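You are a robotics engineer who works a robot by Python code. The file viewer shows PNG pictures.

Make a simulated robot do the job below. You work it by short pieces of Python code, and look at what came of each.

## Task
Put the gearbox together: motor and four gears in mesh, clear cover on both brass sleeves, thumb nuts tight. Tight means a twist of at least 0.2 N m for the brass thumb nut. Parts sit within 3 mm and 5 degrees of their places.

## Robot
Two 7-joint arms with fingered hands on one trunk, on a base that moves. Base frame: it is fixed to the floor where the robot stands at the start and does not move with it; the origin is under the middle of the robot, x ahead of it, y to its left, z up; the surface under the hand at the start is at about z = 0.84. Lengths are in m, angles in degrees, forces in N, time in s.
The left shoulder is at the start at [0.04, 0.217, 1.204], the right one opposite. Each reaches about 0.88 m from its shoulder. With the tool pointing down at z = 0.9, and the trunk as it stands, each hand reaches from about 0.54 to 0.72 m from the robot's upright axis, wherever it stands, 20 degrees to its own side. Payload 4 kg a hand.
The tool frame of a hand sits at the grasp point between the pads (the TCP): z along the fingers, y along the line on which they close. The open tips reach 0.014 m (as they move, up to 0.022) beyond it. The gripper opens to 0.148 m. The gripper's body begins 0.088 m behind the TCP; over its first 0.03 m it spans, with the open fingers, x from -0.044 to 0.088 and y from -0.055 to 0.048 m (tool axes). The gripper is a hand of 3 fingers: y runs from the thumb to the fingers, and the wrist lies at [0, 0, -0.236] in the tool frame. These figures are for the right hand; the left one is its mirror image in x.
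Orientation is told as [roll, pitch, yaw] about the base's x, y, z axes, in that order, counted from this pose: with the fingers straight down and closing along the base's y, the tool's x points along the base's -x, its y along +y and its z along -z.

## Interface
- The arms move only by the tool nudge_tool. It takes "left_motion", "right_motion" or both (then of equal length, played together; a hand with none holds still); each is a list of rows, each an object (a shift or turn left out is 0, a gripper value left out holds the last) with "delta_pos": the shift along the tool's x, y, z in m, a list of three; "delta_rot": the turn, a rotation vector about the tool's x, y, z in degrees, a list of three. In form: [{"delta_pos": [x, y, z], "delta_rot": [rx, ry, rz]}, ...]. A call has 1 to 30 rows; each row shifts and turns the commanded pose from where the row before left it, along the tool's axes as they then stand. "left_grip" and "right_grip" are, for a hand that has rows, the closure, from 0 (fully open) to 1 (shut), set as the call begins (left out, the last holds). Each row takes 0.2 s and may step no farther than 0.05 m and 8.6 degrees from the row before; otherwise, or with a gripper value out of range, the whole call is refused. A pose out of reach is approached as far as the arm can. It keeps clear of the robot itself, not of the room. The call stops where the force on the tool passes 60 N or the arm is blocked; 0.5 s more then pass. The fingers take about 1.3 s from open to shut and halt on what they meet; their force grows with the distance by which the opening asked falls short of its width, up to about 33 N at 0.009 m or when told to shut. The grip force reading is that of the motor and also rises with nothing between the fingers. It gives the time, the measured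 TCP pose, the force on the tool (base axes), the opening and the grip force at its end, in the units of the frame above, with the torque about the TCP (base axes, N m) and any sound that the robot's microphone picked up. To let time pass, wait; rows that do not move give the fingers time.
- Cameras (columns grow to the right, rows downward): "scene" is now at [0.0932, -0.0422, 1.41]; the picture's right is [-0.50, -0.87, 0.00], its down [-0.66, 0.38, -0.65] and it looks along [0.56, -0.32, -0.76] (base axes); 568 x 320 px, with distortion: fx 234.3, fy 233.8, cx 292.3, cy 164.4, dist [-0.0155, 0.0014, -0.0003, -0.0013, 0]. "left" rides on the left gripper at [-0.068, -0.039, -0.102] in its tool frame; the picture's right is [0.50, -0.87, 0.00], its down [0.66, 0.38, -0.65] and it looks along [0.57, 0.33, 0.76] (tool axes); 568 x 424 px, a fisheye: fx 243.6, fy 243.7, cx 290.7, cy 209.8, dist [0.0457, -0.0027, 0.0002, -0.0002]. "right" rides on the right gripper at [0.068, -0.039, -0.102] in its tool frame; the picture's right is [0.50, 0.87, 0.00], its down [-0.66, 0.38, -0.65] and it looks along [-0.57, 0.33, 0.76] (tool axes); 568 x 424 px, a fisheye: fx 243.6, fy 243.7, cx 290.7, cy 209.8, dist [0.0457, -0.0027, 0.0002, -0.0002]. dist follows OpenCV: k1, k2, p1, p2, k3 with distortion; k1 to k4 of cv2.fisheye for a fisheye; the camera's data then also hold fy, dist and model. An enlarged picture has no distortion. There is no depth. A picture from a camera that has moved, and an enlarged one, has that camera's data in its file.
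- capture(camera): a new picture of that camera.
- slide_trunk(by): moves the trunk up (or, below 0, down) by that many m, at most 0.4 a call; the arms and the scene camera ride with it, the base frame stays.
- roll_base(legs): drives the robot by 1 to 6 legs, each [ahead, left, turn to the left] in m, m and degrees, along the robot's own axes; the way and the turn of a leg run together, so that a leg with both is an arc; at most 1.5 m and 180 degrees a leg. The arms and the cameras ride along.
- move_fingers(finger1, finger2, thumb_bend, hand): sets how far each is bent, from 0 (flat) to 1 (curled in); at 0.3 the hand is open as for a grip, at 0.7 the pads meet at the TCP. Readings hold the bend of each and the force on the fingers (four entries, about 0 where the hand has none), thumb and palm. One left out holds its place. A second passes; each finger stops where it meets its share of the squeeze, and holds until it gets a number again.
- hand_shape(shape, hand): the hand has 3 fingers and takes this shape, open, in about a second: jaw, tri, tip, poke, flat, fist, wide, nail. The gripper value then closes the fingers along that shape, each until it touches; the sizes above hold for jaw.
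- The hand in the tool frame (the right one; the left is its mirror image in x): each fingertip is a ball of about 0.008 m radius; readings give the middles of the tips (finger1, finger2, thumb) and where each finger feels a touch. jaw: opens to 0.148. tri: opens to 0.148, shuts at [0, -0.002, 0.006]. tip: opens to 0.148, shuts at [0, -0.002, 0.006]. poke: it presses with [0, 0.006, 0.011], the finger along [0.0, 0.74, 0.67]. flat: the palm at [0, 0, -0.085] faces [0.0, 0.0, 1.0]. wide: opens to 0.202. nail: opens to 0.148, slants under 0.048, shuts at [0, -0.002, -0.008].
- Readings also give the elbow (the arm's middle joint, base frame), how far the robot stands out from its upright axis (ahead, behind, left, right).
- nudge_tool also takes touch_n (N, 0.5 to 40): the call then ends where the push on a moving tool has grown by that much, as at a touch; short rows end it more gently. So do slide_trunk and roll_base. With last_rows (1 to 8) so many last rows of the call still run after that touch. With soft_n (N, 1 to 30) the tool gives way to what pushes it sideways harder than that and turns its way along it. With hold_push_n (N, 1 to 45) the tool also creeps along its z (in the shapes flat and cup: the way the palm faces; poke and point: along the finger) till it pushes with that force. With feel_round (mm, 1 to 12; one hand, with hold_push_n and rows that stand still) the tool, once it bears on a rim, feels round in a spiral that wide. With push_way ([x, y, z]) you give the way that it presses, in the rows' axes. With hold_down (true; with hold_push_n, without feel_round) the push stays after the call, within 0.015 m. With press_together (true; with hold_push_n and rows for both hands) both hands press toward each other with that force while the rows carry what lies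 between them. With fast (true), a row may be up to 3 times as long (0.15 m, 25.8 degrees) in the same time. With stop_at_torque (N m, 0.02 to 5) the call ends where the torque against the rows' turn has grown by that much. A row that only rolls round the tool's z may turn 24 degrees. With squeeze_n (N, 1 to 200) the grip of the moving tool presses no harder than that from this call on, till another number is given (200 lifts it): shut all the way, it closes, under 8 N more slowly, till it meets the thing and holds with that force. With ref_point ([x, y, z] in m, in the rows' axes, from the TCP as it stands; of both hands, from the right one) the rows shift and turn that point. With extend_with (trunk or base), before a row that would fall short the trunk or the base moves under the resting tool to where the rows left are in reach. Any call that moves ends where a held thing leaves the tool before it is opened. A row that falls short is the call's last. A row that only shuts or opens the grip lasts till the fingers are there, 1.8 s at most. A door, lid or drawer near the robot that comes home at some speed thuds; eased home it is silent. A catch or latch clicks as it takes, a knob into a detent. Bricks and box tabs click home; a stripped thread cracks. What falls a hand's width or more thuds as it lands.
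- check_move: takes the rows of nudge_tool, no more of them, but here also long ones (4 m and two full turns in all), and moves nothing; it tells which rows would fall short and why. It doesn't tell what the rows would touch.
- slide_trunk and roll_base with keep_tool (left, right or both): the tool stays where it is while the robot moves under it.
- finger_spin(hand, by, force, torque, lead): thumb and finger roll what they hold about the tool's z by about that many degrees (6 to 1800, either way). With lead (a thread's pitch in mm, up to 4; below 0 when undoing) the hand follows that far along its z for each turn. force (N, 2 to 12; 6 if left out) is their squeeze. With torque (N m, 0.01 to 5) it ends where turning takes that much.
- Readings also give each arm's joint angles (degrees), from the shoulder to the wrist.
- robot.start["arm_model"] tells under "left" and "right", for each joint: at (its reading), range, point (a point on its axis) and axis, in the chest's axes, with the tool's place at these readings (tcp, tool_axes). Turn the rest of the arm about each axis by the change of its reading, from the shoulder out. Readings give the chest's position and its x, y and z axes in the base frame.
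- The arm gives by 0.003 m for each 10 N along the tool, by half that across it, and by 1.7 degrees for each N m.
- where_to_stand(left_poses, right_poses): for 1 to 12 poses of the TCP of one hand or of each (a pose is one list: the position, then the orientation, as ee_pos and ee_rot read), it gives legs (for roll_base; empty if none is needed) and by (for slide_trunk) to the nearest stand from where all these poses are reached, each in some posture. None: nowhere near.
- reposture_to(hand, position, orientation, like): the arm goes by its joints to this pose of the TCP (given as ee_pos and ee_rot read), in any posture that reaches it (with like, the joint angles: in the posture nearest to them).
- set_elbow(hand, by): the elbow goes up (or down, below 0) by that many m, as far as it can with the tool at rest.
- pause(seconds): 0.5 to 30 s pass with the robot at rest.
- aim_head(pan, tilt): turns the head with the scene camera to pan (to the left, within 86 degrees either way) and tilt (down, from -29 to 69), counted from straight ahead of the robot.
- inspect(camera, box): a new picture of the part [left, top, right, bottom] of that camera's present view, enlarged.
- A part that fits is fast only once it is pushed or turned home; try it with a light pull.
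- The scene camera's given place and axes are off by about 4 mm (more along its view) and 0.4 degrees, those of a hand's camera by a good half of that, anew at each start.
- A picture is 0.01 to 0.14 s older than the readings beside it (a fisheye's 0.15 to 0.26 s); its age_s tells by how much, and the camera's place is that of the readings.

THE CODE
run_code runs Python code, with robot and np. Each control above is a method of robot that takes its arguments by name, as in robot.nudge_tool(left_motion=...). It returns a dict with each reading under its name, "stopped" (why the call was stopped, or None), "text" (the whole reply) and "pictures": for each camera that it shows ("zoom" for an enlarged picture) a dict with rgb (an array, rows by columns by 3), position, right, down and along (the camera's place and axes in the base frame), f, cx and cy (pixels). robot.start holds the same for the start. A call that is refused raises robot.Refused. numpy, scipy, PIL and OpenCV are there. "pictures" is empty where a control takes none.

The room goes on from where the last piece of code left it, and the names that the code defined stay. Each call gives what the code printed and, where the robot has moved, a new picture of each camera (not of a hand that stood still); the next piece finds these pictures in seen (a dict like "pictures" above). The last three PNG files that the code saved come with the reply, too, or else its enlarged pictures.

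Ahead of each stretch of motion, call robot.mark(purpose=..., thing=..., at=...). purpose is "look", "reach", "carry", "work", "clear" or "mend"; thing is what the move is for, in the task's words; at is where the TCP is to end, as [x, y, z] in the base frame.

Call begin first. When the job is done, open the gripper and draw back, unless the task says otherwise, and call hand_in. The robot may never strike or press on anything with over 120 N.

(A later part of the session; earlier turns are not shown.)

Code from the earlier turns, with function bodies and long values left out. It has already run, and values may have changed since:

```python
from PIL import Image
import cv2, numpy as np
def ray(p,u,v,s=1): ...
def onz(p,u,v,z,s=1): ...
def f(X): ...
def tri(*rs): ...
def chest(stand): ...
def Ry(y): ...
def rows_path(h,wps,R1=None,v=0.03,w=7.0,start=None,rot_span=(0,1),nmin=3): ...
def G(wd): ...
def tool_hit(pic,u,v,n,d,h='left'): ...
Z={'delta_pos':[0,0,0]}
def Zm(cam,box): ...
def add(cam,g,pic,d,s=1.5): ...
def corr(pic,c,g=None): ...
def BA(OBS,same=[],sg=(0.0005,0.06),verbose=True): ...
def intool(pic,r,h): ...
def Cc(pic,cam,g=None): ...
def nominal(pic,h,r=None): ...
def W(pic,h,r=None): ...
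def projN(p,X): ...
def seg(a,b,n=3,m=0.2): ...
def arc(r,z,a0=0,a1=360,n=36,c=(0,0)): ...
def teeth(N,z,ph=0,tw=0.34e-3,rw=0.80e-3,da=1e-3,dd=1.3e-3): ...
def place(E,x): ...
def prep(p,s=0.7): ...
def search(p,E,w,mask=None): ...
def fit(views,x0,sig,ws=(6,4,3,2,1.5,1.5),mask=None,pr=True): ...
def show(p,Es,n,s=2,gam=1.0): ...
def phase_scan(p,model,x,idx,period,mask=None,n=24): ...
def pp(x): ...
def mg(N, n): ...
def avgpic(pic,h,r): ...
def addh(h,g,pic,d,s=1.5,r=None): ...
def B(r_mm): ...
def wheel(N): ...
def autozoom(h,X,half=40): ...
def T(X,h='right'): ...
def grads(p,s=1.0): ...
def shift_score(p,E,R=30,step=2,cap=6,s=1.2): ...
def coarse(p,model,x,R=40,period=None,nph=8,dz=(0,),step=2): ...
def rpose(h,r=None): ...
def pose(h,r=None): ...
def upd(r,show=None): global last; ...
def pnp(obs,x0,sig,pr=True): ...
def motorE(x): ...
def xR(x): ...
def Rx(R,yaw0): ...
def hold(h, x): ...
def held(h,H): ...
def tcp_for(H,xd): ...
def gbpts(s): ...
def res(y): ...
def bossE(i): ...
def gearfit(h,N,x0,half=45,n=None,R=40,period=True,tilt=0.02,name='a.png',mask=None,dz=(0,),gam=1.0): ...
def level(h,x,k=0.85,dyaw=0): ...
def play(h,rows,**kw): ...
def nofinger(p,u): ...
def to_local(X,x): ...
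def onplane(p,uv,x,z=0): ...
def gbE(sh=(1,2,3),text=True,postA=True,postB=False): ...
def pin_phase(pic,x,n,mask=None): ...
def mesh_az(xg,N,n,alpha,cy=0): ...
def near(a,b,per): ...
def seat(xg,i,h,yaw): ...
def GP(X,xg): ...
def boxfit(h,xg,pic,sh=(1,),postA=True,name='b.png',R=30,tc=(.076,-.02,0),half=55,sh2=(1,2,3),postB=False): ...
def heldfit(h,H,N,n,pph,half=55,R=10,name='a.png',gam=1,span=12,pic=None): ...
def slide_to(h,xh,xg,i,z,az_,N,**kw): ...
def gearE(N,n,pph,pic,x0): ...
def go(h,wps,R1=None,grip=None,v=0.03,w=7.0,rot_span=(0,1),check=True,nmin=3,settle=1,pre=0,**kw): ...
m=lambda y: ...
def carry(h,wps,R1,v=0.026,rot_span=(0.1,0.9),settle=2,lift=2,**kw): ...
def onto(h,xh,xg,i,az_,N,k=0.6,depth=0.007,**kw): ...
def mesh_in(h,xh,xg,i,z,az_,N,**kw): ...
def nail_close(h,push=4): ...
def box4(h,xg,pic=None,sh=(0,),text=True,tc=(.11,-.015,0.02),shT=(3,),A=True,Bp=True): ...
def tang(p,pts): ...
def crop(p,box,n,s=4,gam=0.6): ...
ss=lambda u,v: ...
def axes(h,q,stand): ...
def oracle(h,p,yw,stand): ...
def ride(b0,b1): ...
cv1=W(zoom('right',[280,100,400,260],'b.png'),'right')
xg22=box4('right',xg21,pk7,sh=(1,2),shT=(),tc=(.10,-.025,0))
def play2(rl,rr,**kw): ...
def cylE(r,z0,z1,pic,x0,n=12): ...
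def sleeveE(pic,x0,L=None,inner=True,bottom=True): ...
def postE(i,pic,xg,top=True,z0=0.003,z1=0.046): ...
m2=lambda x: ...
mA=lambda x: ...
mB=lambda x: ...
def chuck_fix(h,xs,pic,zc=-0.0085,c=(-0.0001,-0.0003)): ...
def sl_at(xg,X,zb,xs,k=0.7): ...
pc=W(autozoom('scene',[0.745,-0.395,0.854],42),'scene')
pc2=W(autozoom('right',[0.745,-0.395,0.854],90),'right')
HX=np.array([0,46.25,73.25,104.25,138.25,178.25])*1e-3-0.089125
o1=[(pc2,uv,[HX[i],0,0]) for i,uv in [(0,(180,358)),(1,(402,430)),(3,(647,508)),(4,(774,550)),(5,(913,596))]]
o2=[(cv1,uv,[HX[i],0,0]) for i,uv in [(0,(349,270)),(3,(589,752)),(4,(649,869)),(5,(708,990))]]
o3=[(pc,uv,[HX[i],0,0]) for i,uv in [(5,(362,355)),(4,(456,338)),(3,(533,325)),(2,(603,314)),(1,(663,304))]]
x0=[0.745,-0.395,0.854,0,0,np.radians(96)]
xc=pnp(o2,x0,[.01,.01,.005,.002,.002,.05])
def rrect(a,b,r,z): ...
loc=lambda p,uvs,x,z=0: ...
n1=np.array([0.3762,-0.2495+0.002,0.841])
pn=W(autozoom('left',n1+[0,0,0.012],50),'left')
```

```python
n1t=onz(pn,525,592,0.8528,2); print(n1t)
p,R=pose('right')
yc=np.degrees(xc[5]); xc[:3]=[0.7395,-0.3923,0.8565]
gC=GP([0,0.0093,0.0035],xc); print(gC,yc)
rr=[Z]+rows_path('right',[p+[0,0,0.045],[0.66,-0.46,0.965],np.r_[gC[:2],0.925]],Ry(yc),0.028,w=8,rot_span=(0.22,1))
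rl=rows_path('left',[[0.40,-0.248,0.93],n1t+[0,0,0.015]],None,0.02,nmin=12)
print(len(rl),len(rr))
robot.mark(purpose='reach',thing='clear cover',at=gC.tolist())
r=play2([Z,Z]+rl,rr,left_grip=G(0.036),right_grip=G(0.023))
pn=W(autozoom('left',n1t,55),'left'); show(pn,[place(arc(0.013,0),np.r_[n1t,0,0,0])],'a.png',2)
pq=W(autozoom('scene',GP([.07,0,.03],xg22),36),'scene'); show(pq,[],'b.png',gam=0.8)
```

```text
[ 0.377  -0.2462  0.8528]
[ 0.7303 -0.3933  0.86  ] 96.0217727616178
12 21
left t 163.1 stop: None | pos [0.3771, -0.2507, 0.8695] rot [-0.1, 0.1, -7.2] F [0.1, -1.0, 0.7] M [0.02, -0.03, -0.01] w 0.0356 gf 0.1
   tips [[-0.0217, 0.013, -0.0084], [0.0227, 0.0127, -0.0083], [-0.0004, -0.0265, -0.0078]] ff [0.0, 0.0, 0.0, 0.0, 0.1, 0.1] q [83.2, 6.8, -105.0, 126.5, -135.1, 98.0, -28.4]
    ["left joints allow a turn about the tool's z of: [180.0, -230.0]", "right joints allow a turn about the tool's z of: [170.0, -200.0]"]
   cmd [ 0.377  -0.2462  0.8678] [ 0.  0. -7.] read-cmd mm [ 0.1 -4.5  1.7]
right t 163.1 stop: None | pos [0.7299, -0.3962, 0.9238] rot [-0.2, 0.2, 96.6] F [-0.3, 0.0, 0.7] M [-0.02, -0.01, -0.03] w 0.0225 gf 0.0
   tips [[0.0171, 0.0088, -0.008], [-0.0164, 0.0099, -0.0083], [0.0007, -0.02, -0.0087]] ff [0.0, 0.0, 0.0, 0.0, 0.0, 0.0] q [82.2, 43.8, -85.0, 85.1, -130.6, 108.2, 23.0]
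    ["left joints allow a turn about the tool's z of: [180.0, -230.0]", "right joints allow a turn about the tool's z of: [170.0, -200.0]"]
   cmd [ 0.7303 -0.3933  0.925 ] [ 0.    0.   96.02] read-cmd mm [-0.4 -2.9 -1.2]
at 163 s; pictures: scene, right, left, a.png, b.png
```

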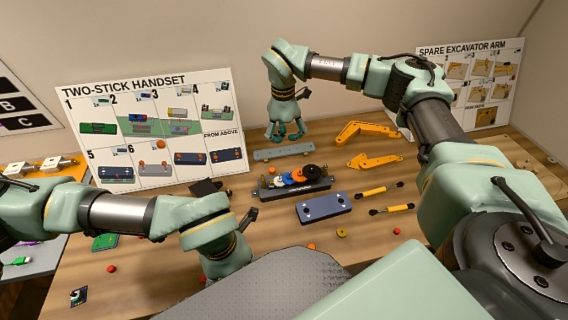

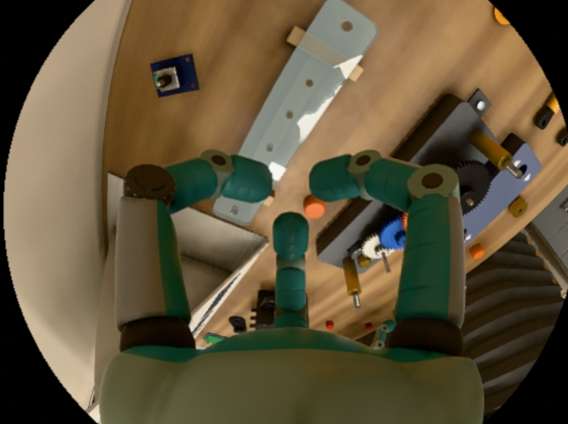

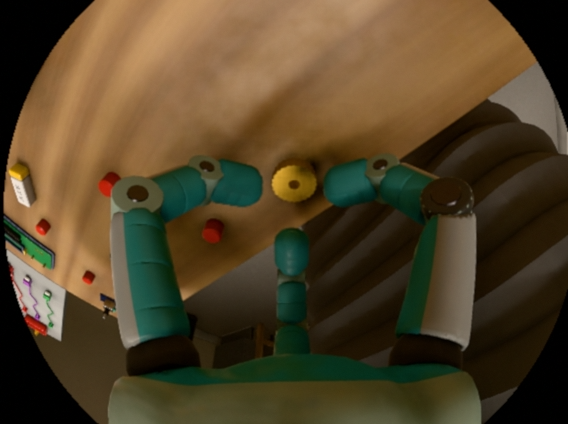

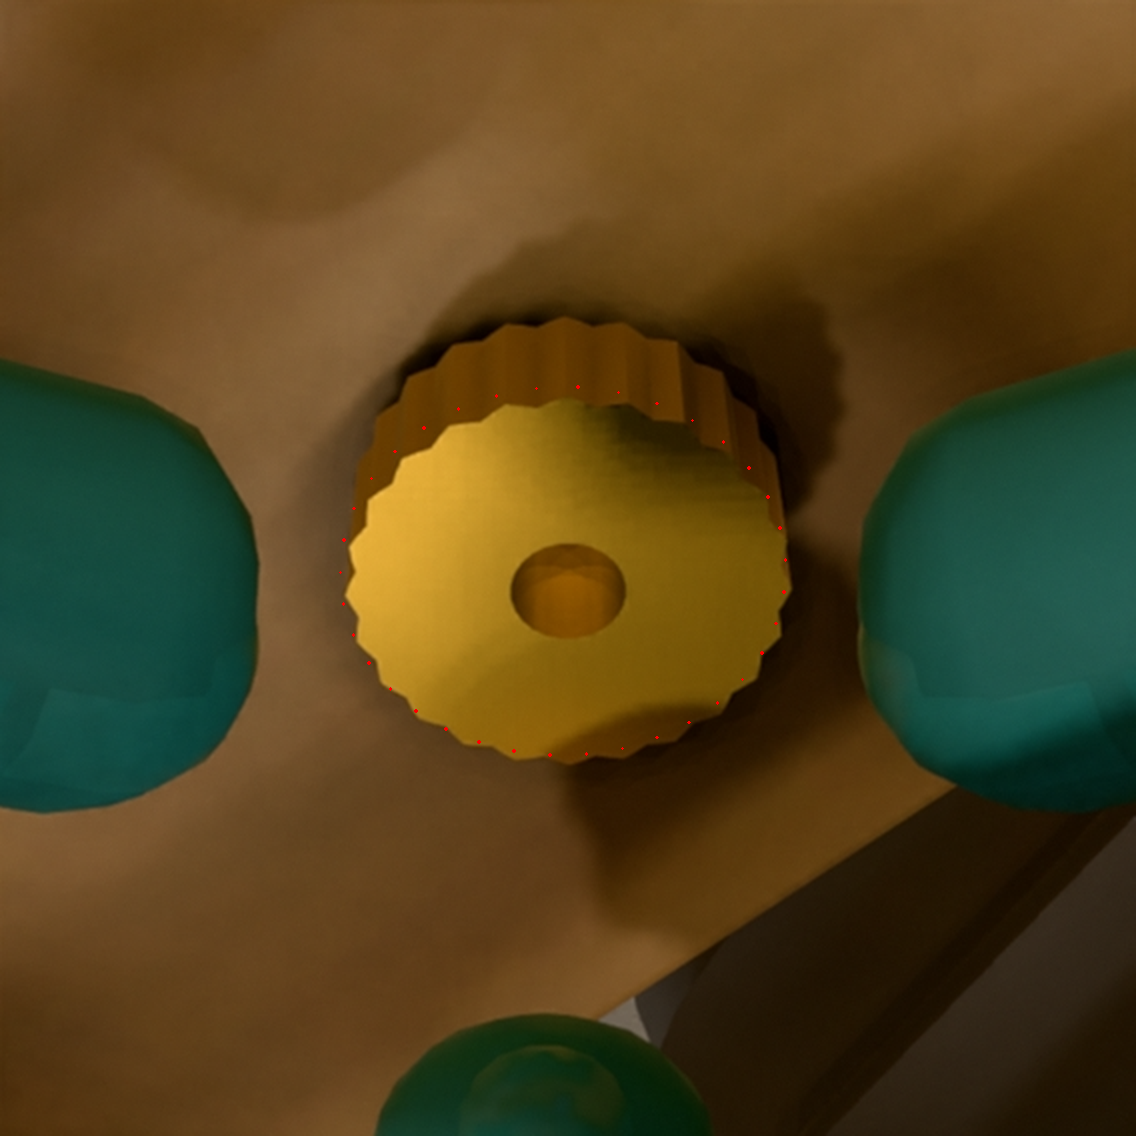

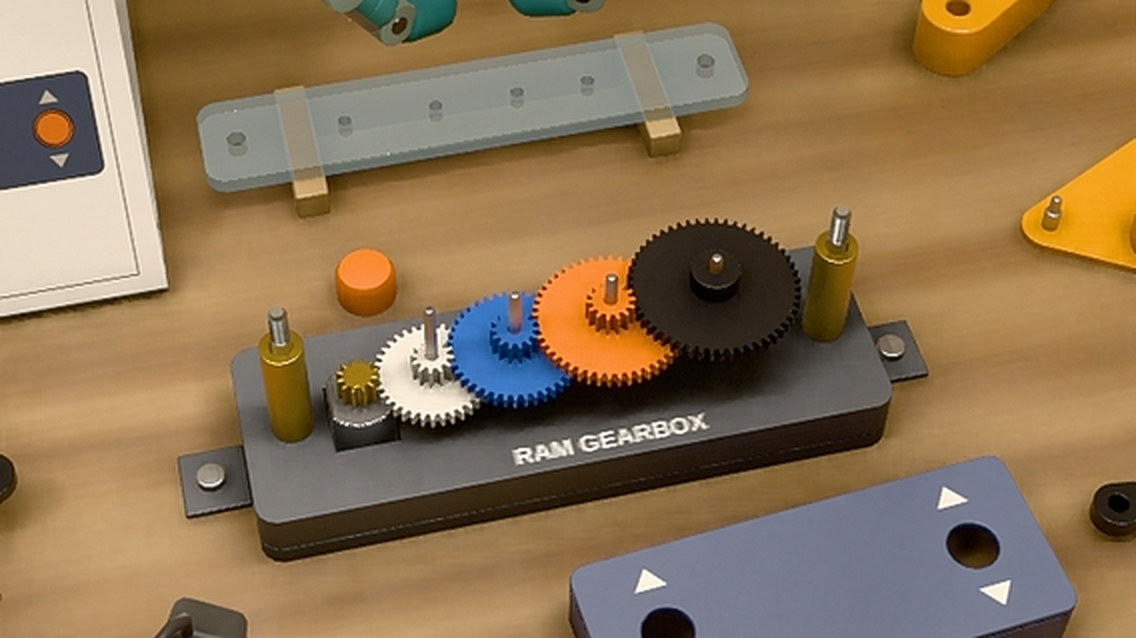

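```python
def knurl(z,r1=0.013,r0=0.01235,N=24):
    E=[]
    for k in range(N):
        P=lambda a,r: [r*np.cos(a),r*np.sin(a),z]
        a=2*np.pi*k/N; d=np.pi/N
        E+=[seg(P(a,r1),P(a+d,r0),2,.3),seg(P(a+d,r0),P(a+2*d,r1),2,.3)]
    return np.vstack(E)
def nutE(pic,x0,bottom=True):
    v=to_local(pic['position'],x0); a0=np.arctan2(v[1],v[0]); K=knurl(0); Bm=K[np.cos(np.arctan2(K[:,1],K[:,0])-a0)>0.35]
    Tp=np.vstack([K,arc(0.00335,0,n=30)])
    return lambda x: place(np.vstack([Tp,Bm-[0,0,x[6],0,0,0]]) if bottom else Tp,x)
def nutfit(h,x0,sig=(.002,.002,.002,.003,.003,.1,.001),half=55,name='a.png',R=20,phase=True,gam=0.8,mask=nofinger,bottom=True):
    pic=W(autozoom(h,x0[:3],half),h); x=np.array(x0,float)
    x=coarse(pic,lambda y: place(np.vstack([knurl(0),arc(0.00335,0,n=60)]),y),x,R,np.pi/12 if phase else None,nph=10,step=1)
    m=nutE(pic,x,bottom); x=fit([(pic,m)],x,sig,ws=(5,4,3,2,1.5),mask=mask); print('nut',pp(x),'in tool',T(x[:3],h)); show(pic,m(x),name,2,gam); return x,pic
xn1,pn=nutfit('left',np.r_[n1t,0,0,0,0.0125])
r=upd(robot.hand_shape(shape='jaw',hand='right'),'right')
CE=lambda holes=range(6),z=0: np.vstack([rrect(0.1027,0.0199,0.006,z)]+[arc(0.0034 if i in(0,5) else 0.0025,z,n=20,c=(HX[i],0)) for i in holes])
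pa=W(autozoom('right',GP([-0.05,0,0],xc),70),'right'); pb=W(autozoom('right',GP([0.055,0,0],xc),50),'right')
show(pa,place(CE(),xc),'b.png'); show(pb,place(CE(),xc),'c.png')
```

```text
n 154 of 163 med|e| px 0.17 inl 0.89 sd [0.06 0.05 0.11 2.11 2.05 1.8  0.09]
nut ('xyz', [377.1, -246.63, 854.16], 'tilt', [-0.11, -0.06], 'yaw', 9.16, 'rest', [10.96]) in tool [-0.14 -0.38 13.64]
right t 163.9 stop: None | pos [0.7299, -0.3963, 0.9237] rot [-0.3, 0.2, 96.6] F [0.1, 0.2, -0.2] M [-0.01, -0.01, 0.01] w 0.1417 gf 0.0
   tips [[0.0702, 0.0399, 0.0072], [-0.0699, 0.04, 0.0064], [-0.0001, -0.0794, 0.0065]] ff [0.0, 0.0, 0.0, 0.0, 0.0, 0.0] q [82.1, 43.8, -85.0, 85.2, -130.7, 108.1, 23.1]
at 164 s; pictures: scene, right, a.png, b.png, c.png
```

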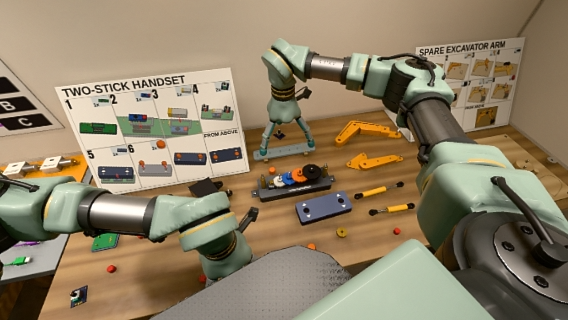

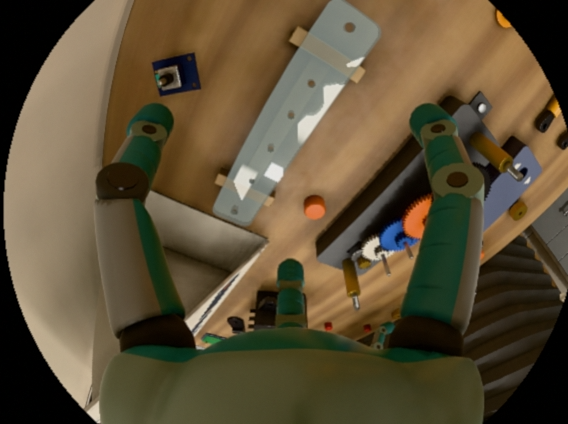

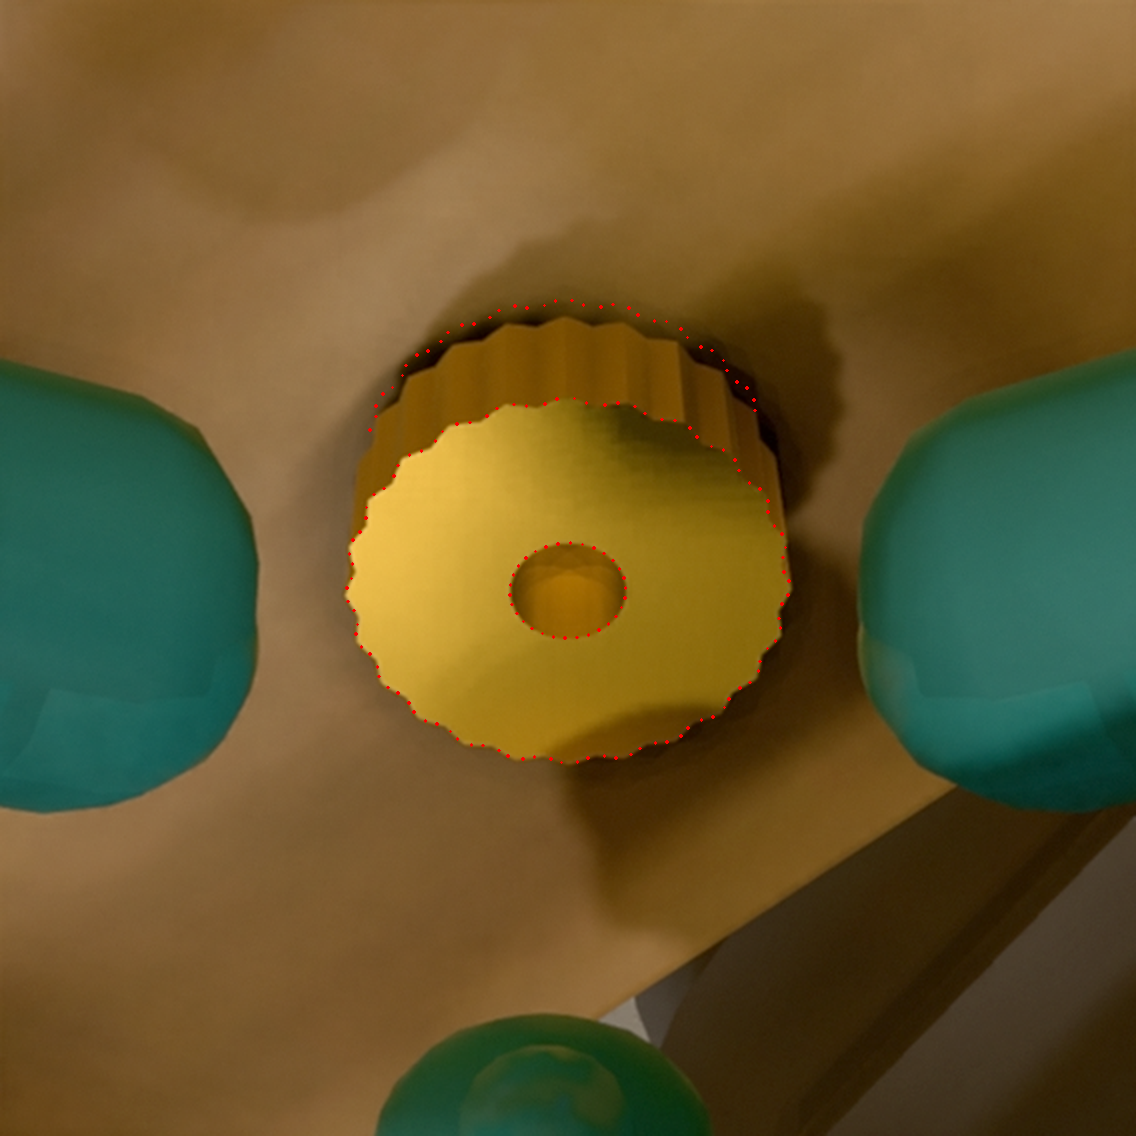

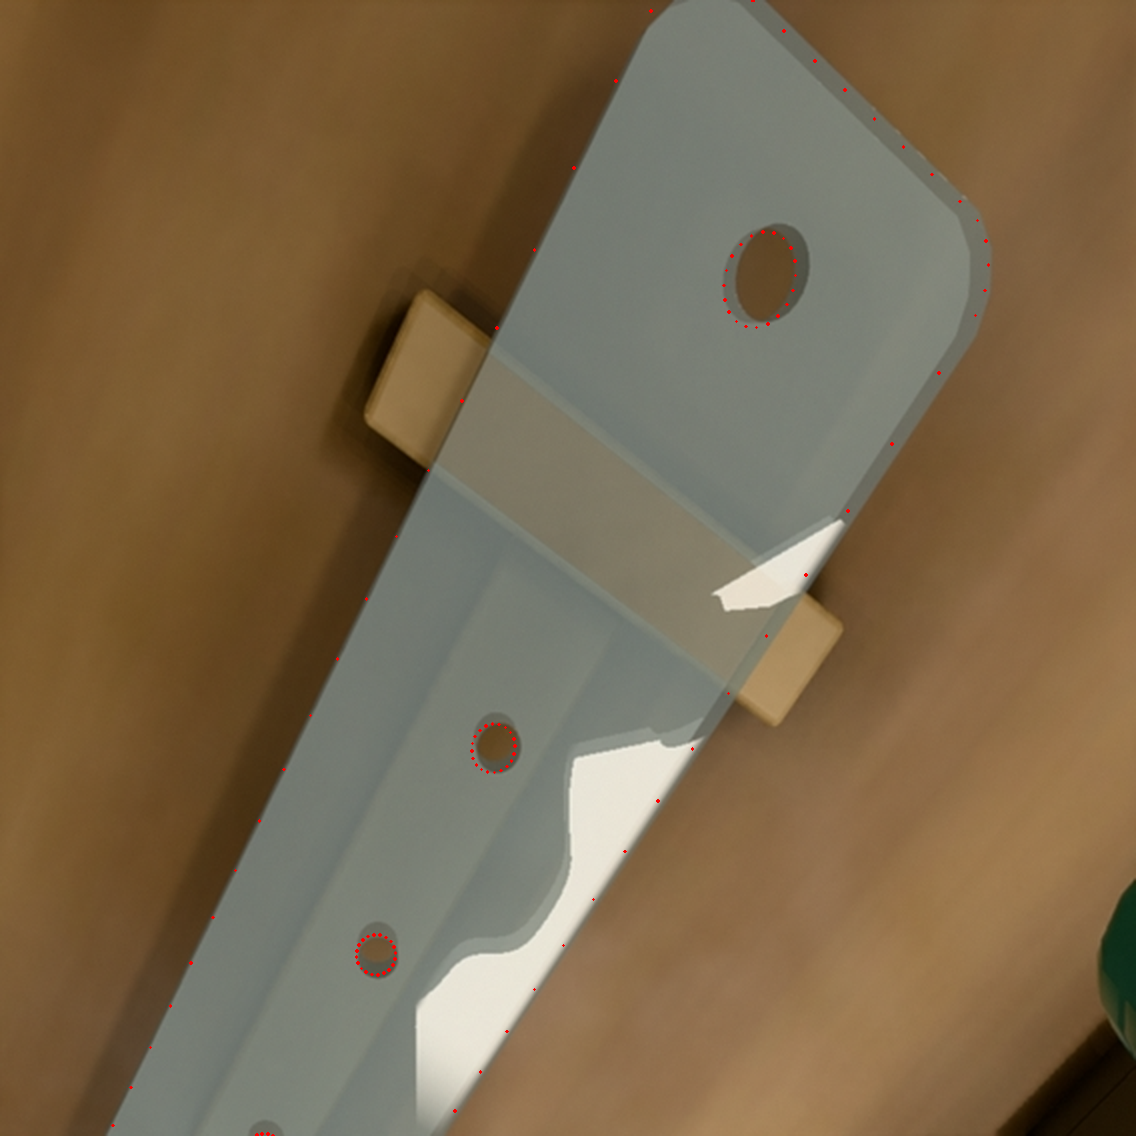

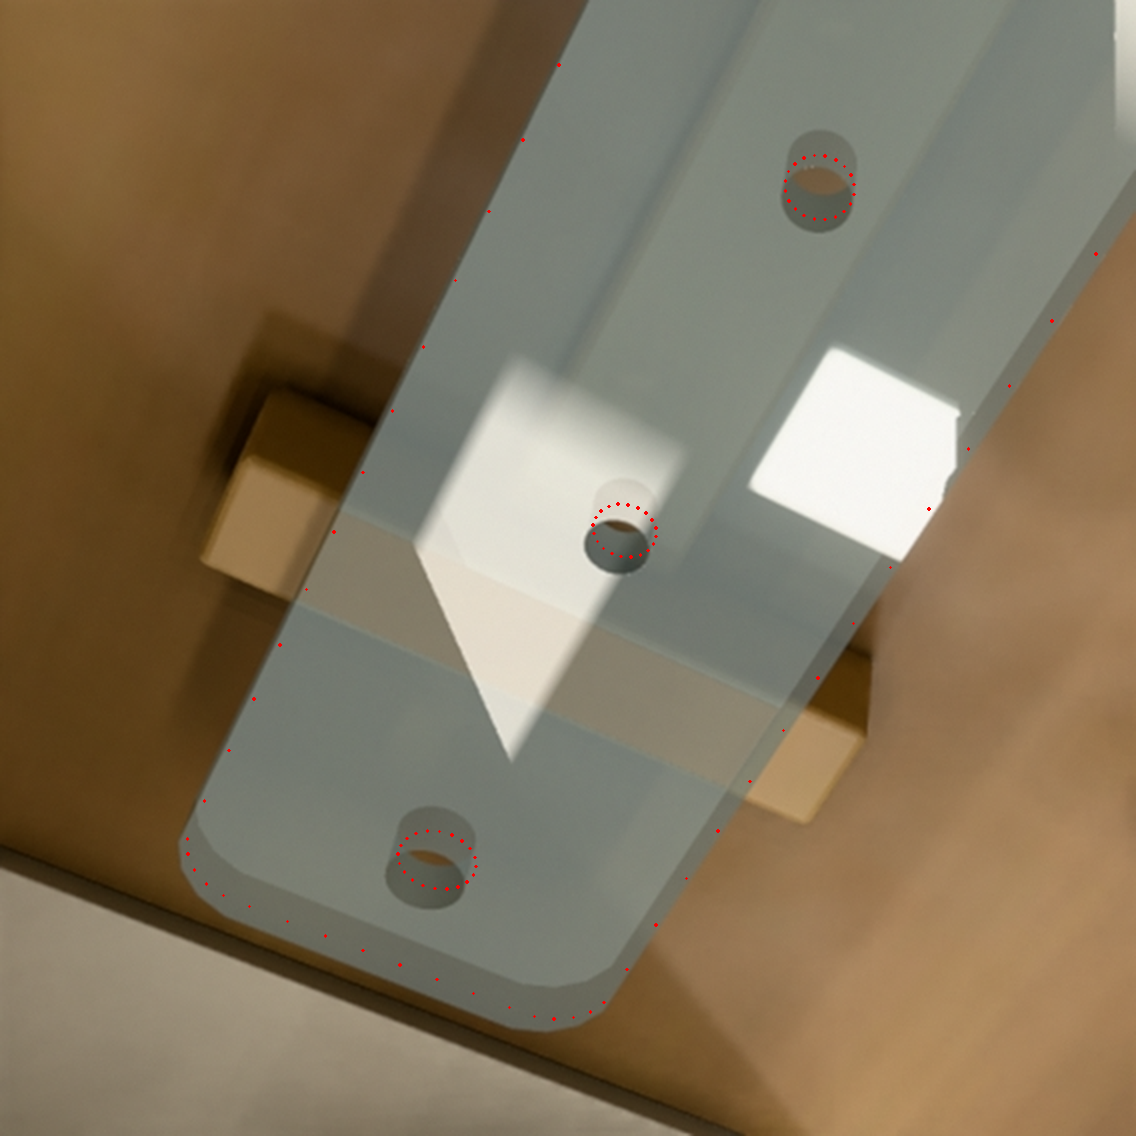

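```python
o=[(pa,uv,[HX[i],0,0]) for i,uv in [(0,(772,272)),(1,(496,749)),(2,(377,957))]]+[(pb,uv,[HX[i],0,0]) for i,uv in [(3,(817,199)),(4,(617,546)),(5,(425,879))]]
x=pnp(o,xc,[.004,.004,.004,.005,.005,.03]); print(pp(x))
def covE(x,holes=range(6),outline=True):
    hw,hl,th,rb,rs=x[6:11] if len(x)>6 else CD
    E=[arc(rb if i in(0,5) else rs,z,n=20,c=(HX[i],0)) for i in holes for z in (0,-th)]
    if outline: E.append(rrect(hl,hw,0.006,0))
    return place(np.vstack(E),x)
xf=fit([(pa,lambda x: covE(x,(0,1,2))),(pb,lambda x: covE(x,(3,4,5)))],np.r_[x,0.02,0.103,0.005,0.0035,0.0026],[.001,.001,.001,.005,.005,.005,.0005,.001,.0005,.0003,.0003],ws=(3,2,2,1.5),mask=nofinger); print(pp(xf))
CD=xf[6:11].copy(); xc2=xf[:6].copy()
show(pa,covE(xf),'b.png'); show(pb,covE(xf),'c.png')
print('block foot',[ (z,loc(pb,[(272,389)],xc2,z).tolist()) for z in (-0.015,-0.016,-0.017,-0.018)],loc(pb,[(249,457),(202,560)],xc2,-0.005).tolist())
```

```text
res px(2x) [-0.4, -0.2, 1.4, -0.4, -0.1, 1.1, -0.7, 0.1, -0.2, -0.1, 0.4, -0.3] sd [0.06 0.07 0.19 2.6  4.98 1.01]
('xyz', [739.88, -392.91, 859.7], 'tilt', [0.2, 0.02], 'yaw', 95.78, 'rest', [])
  n 304 of 432 med|e| px 0.17 inl 0.91 sd [0.01 0.02 0.04 0.53 2.69 0.17 0.02 0.03 0.04 0.01 0.01]
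('xyz', [739.86, -392.92, 859.7], 'tilt', [0.33, 0.1], 'yaw', 95.72, 'rest', [19.9, 101.99, 5.96, 3.41, 2.51])
block foot [(-0.015, [[59.4, -27.9, -15.0]]), (-0.016, [[60.0, -27.9, -16.0]]), (-0.017, [[60.7, -27.9, -17.0]]), (-0.018, [[61.4, -27.9, -18.0]])] [[59.4, -27.4, -5.0], [70.6, -27.5, -5.0]]
at 164 s; pictures: b.png, c.png
```

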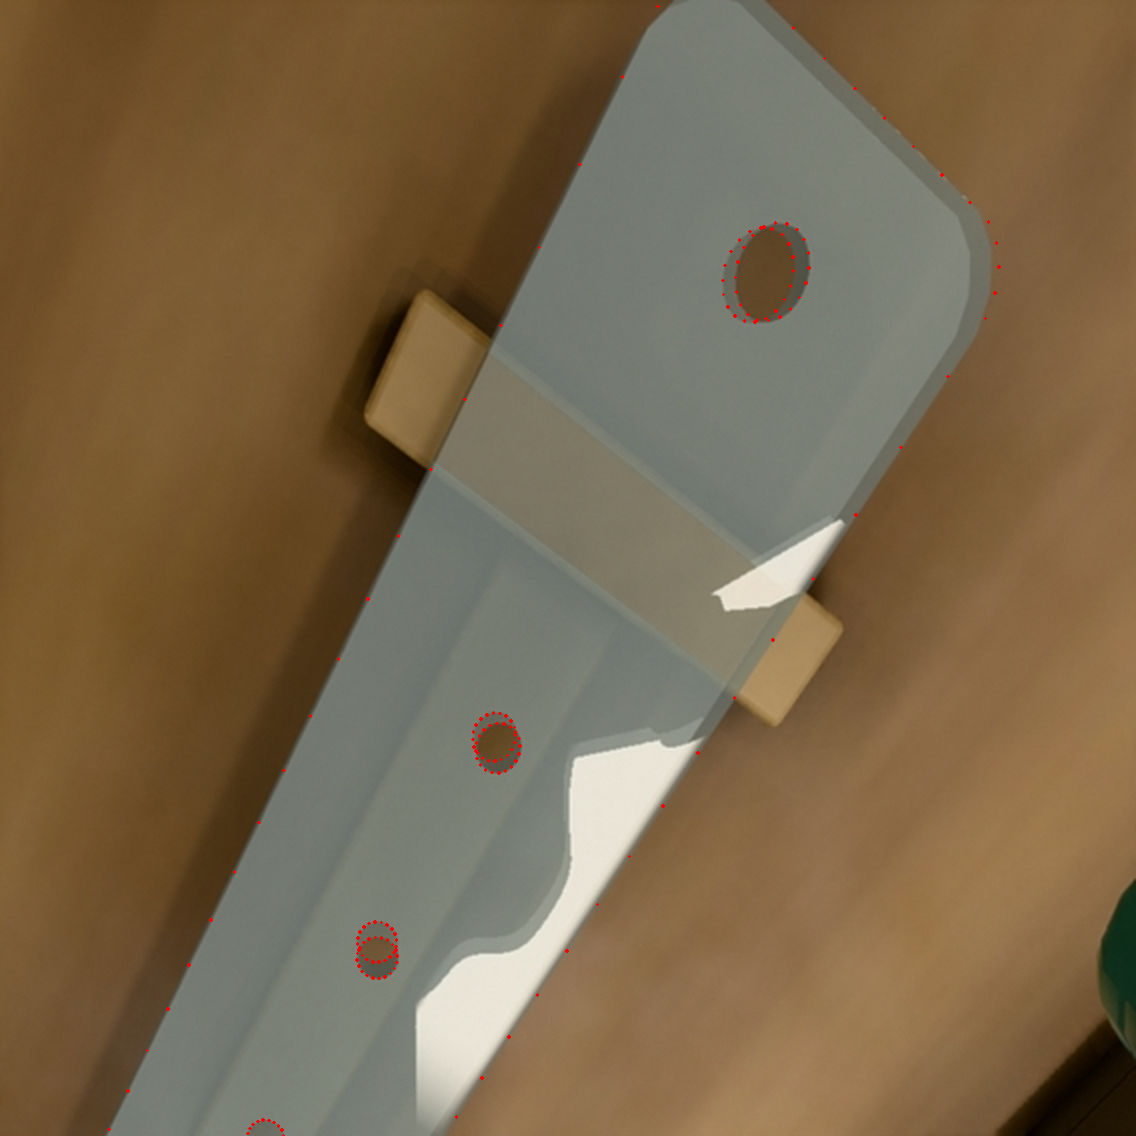

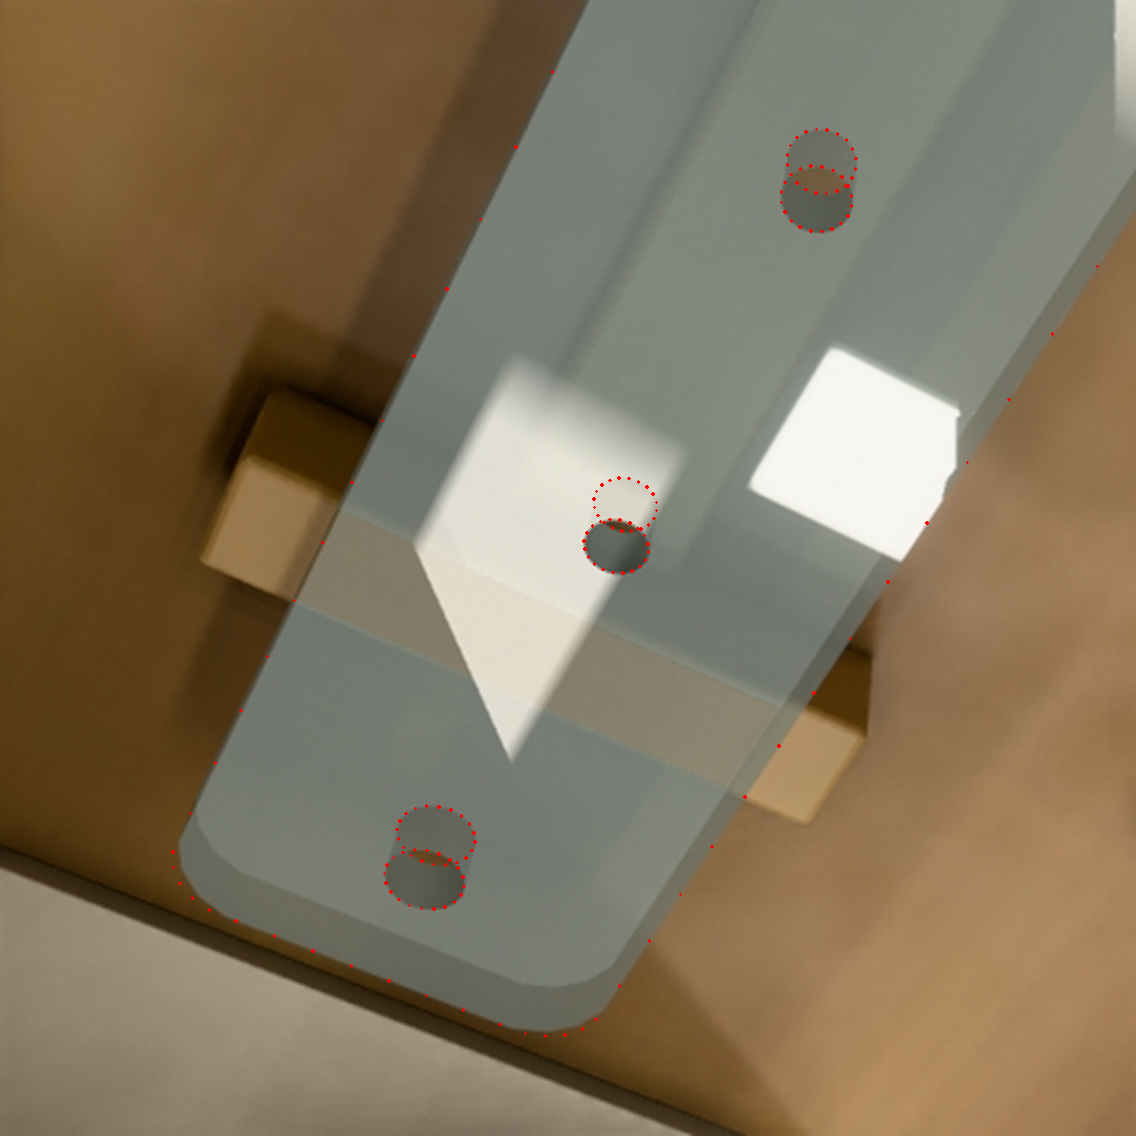

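```python
xc2[3:5]=0; yc=np.degrees(xc2[5]); gC=GP([0,0.0093,0.003],xc2); pr0=pose('right')[0]
rr=rows_path('right',[np.r_[gC[:2],gC[2]+0.03],gC],Ry(yc),0.009,rot_span=(0,0.5))+[Z]
tN=xn1[:3]-[0,0,0.0121]
rl=rows_path('left',[np.r_[tN[:2],tN[2]+0.012],tN],None,0.005,nmin=len(rr)-1)+[Z]
print(len(rl),len(rr))
r=play2(rl,rr,right_grip=G(0.082))
def covfit(h,x0,holes=range(6),R=14,sig=(.002,.002,.002,.01,.02,.02),name='b.png',half=26,gam=0.8,pics=None):
    V=[]; x=np.array(x0,float)
    for i in holes:
        pic=W(autozoom(h,GP([HX[i],0,0],x),half),h); V.append((pic,(lambda i: lambda x: covE(x,(i,),False))(i)))
    # first a rough shift per hole, then the pose from these
    obs=[]
    for (pic,m),i in zip(V,holes):
        E=m(x); sc,D=shift_score(pic,E,R*4,2); u=projN(pic,GP([HX[i],0,0],x)[None])[0]+D; obs.append((pic,(u+.5)*2-.5,[HX[i],0,0]))
    x=pnp(obs,x,sig); x=fit(V,x,sig,ws=(8,6,4,3,2),mask=nofinger); print('cover',pp(x)[:6],'in tool',T(x[:3],h))
    im=Image.new('RGB',(378*3,378*((len(V)+2)//3)))
    for k,(pic,m) in enumerate(V):
        show(pic,m(x),'t.png',1,gam); im.paste(Image.open('t.png').resize((378,378)),(378*(k%3),378*(k//3)))
    import os; os.remove('t.png'); im.save(name); return x,V
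xc3,V=covfit('right',xc2)
xn2,pn=nutfit('left',np.r_[xn1[:6],0.009],sig=(.002,.002,.002,.003,.003,.1,.0005),phase=False,R=10)
```

```text
11 11
left t 166.4 stop: None | pos [0.3765, -0.2502, 0.8432] rot [-0.1, 0.1, -7.2] F [0.7, -0.8, 0.1] M [-0.02, 0.01, 0.01] w 0.0356 gf 0.0
   tips [[-0.0217, 0.013, -0.0084], [0.0227, 0.0127, -0.0083], [-0.0004, -0.0265, -0.0078]] ff [0.0, 0.0, 0.0, 0.1, 0.1, 0.0] q [80.7, 6.7, -107.7, 124.7, -137.9, 96.2, -28.3]
    ["left joints allow a turn about the tool's z of: [180.0, -230.0]", "right joints allow a turn about the tool's z of: [160.0, -200.0]"]
   cmd [ 0.3771 -0.2466  0.8421] [ 0.  0. -7.] read-cmd mm [-0.6 -3.6  1.1]
right t 166.4 stop: None | pos [0.73, -0.3955, 0.8601] rot [-0.1, 0.2, 96.1] F [-0.3, 0.1, 0.1] M [-0.01, -0.01, 0.0] w 0.0817 gf 0.0
   tips [[0.0421, 0.0232, 0.0056], [-0.0422, 0.024, 0.0058], [0.0001, -0.0495, 0.0057]] ff [0.1, 0.1, 0.1, 0.0, 0.0, 0.0] q [75.2, 42.5, -84.5, 82.0, -131.9, 101.2, 25.3]
    ["left joints allow a turn about the tool's z of: [180.0, -230.0]", "right joints allow a turn about the tool's z of: [160.0, -200.0]"]
   cmd [ 0.7306 -0.3939  0.8627] [ 0.    0.   95.72] read-cmd mm [-0.6 -1.6 -2.6]
  res px(2x) [0.7, -0.5, -2.7, 0.9, 1.2, -0.3, 3.0, 0.5, -0.7, -1.7, -1.2, 0.9] sd [ 0.02  0.02  0.05  2.14 19.59  0.4 ]
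  n 219 of 240 med|e| px 0.27 inl 0.8 sd [0.01 0.01 0.01 0.23 1.4  0.1 ]
cover ('xyz', [739.66, -393.55, 858.58], 'tilt', [0.29, 0.06], 'yaw', 95.89) in tool [ 0.61 -9.03  4.12]
  n 156 of 163 med|e| px 0.19 inl 0.93 sd [0.05 0.04 0.07 1.61 1.48 1.55 0.04]
nut ('xyz', [376.88, -246.89, 853.27], 'tilt', [-0.09, -0.02], 'yaw', 9.11, 'rest', [8.95]) in tool [  0.18  -0.29 -11.21]
at 166 s; pictures: scene, right, left, b.png, a.png
```

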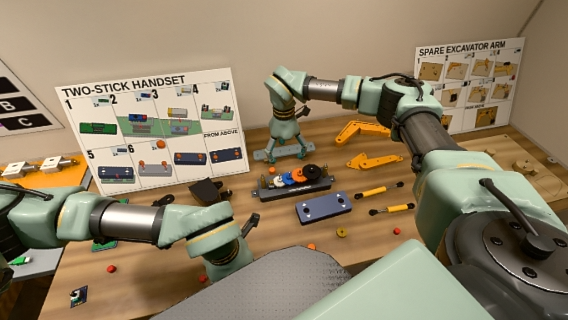

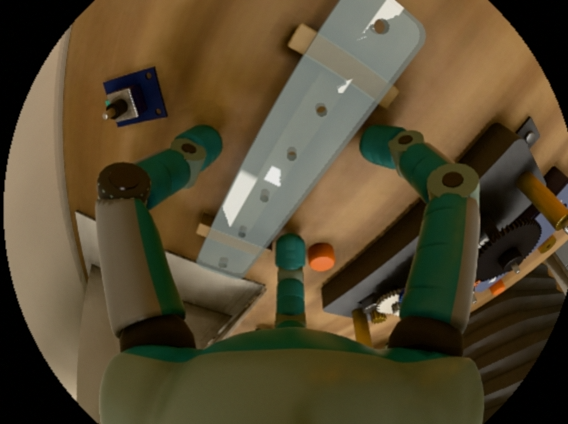

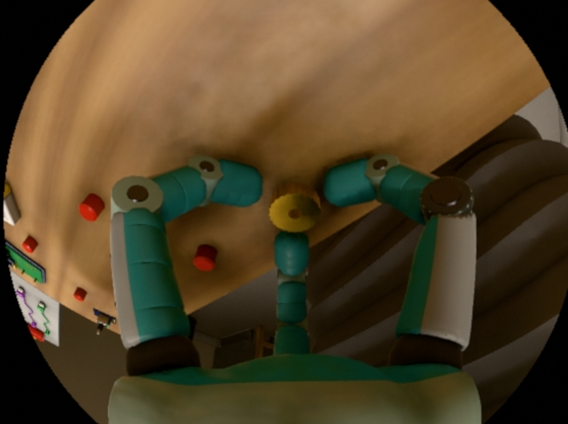

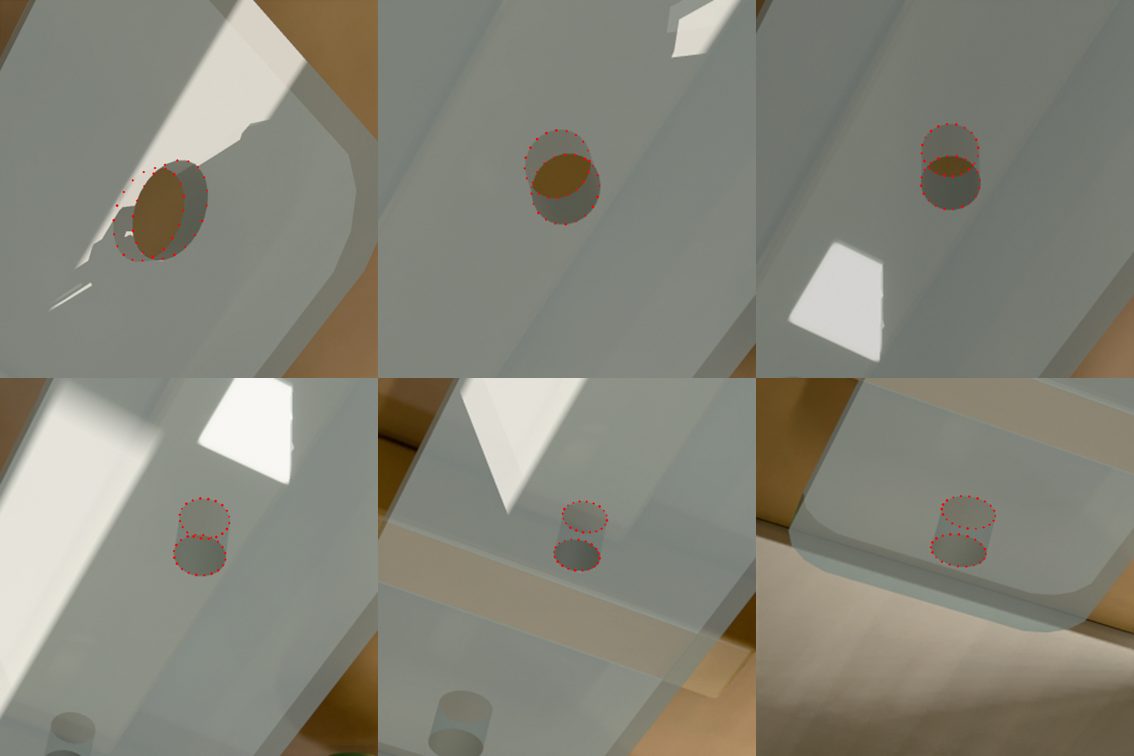

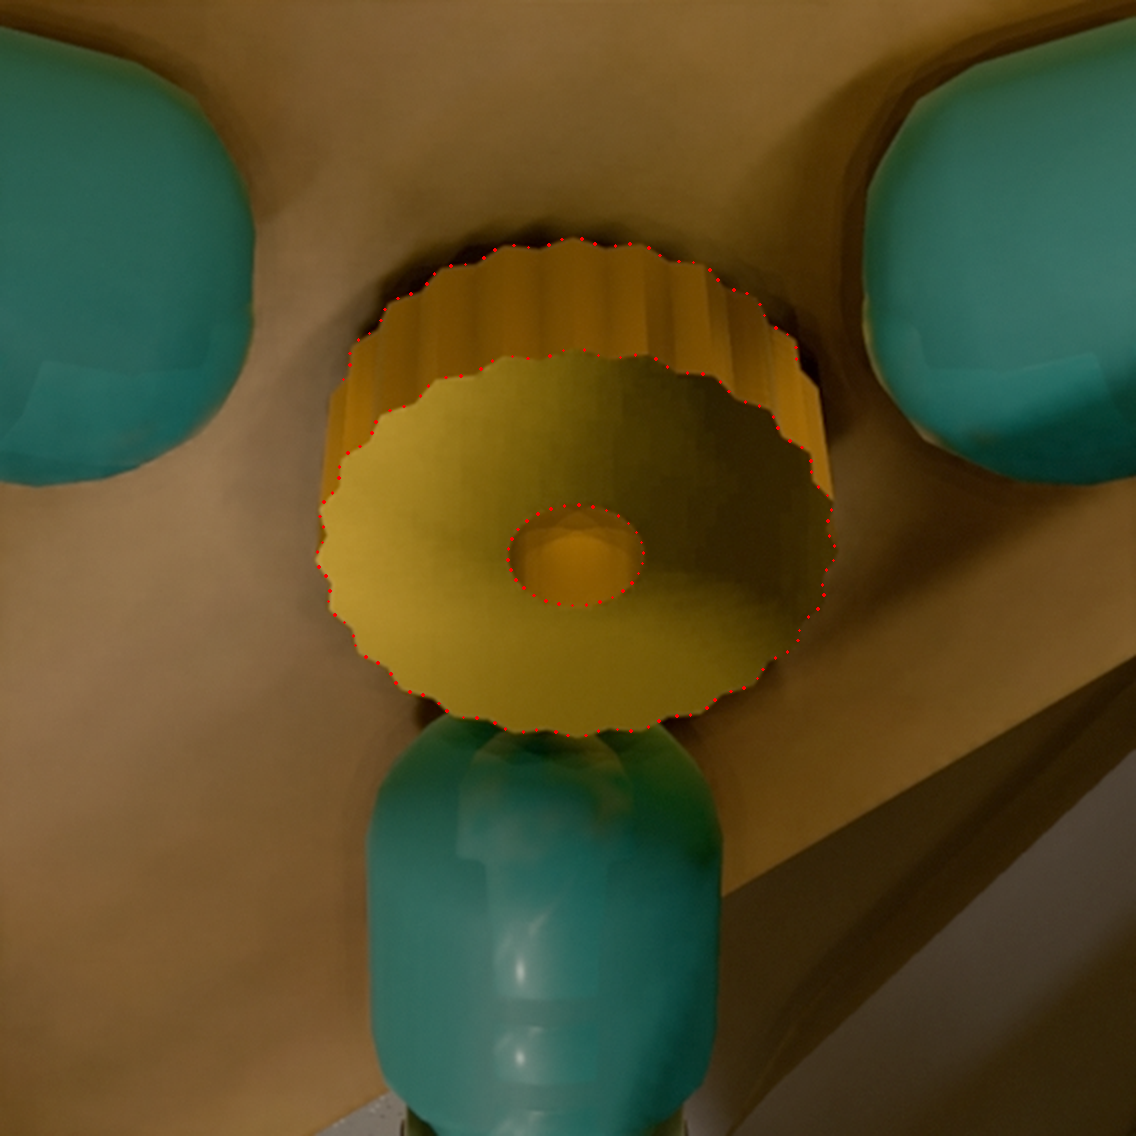

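```python
r=play2([{'delta_pos':[0,0,0.001]},Z,Z,Z,Z],[{'delta_pos':[0.0003,0,0.0014]},Z,Z,Z,Z],left_grip=1.0,right_grip=1.0,squeeze_n=10)
xc4,V=covfit('right',xc3,holes=(0,1,2,3,5))
xn3,pn=nutfit('left',np.r_[xn2[:6],0.009],sig=(.002,.002,.002,.02,.02,.1,.00001),phase=False,R=15)
```

```text
left t 168.0 stop: None | pos [0.3769, -0.2503, 0.8413] rot [-0.1, 0.1, -7.2] F [-0.2, -0.6, 0.1] M [0.03, 0.0, -0.01] w 0.0229 gf 6.8
   tips [[-0.0145, 0.0077, -0.0084], [0.0158, 0.0093, -0.0094], [0.0, -0.0199, -0.0092]] ff [4.6, 5.7, 0.1, 0.0, 5.0, 0.0] q [80.6, 6.6, -107.9, 124.5, -138.0, 96.1, -28.4]
    ['left_mean force: [-0.1, 0.07, 0.17]', 'left_touch: [[-0.0103, 0.0047, -0.0087], [0.0118, 0.0059, -0.0086], [0.0012, -0.0135, -0.0091]]', "left joints allow a turn about the tool's z of: [180.0, -230.0]", "right joints allow a turn about the tool's z of: [160.0, -200.0]"]
   cmd [ 0.3771 -0.2466  0.8411] [ 0.  0. -7.] read-cmd mm [-0.2 -3.7  0.2]
right t 168.0 stop: None | pos [0.7316, -0.3952, 0.8589] rot [-0.1, 0.2, 96.1] F [-0.4, 0.8, 0.3] M [0.0, -0.02, 0.01] w 0.0539 gf 4.3
   tips [[0.031, 0.0178, 0.0052], [-0.0282, 0.0161, 0.0058], [-0.0003, -0.0369, 0.0061]] ff [0.0, 1.0, 0.0, 0.1, 0.7, 0.0] q [74.9, 42.5, -84.4, 82.1, -132.0, 100.9, 25.4]
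    ['right_mean force: [0.01, -0.02, 0.22]', 'right_touch: [-, [-0.0275, 0.0101, 0.0064], [0.0008, -0.0295, 0.0061]]', "left joints allow a turn about the tool's z of: [180.0, -230.0]", "right joints allow a turn about the tool's z of: [160.0, -200.0]"]
   cmd [ 0.7306 -0.3941  0.8613] [ 0.    0.   95.72] read-cmd mm [ 1.  -1.1 -2.4]
  res px(2x) [-0.6, -1.4, -0.3, 2.6, 0.1, -0.6, 2.2, -1.7, -1.6, 0.4] sd [ 0.03  0.02  0.05  2.06 19.63  0.43]
  n 179 of 200 med|e| px 0.36 inl 0.74 sd [0.01 0.01 0.01 0.23 1.54 0.12]
cover ('xyz', [740.38, -393.39, 860.06], 'tilt', [0.28, 0.08], 'yaw', 95.65) in tool [ 0.22 -9.77  1.24]
  n 104 of 163 med|e| px 0.21 inl 0.92 sd [0.05 0.04 0.07 2.25 1.92 2.05 0.01]
nut ('xyz', [377.73, -247.89, 854.72], 'tilt', [0.75, -1.67], 'yaw', 8.45, 'rest', [9.0]) in tool [ -0.78  -1.17 -13.67]
at 168 s; pictures: scene, right, left, b.png, a.png
```

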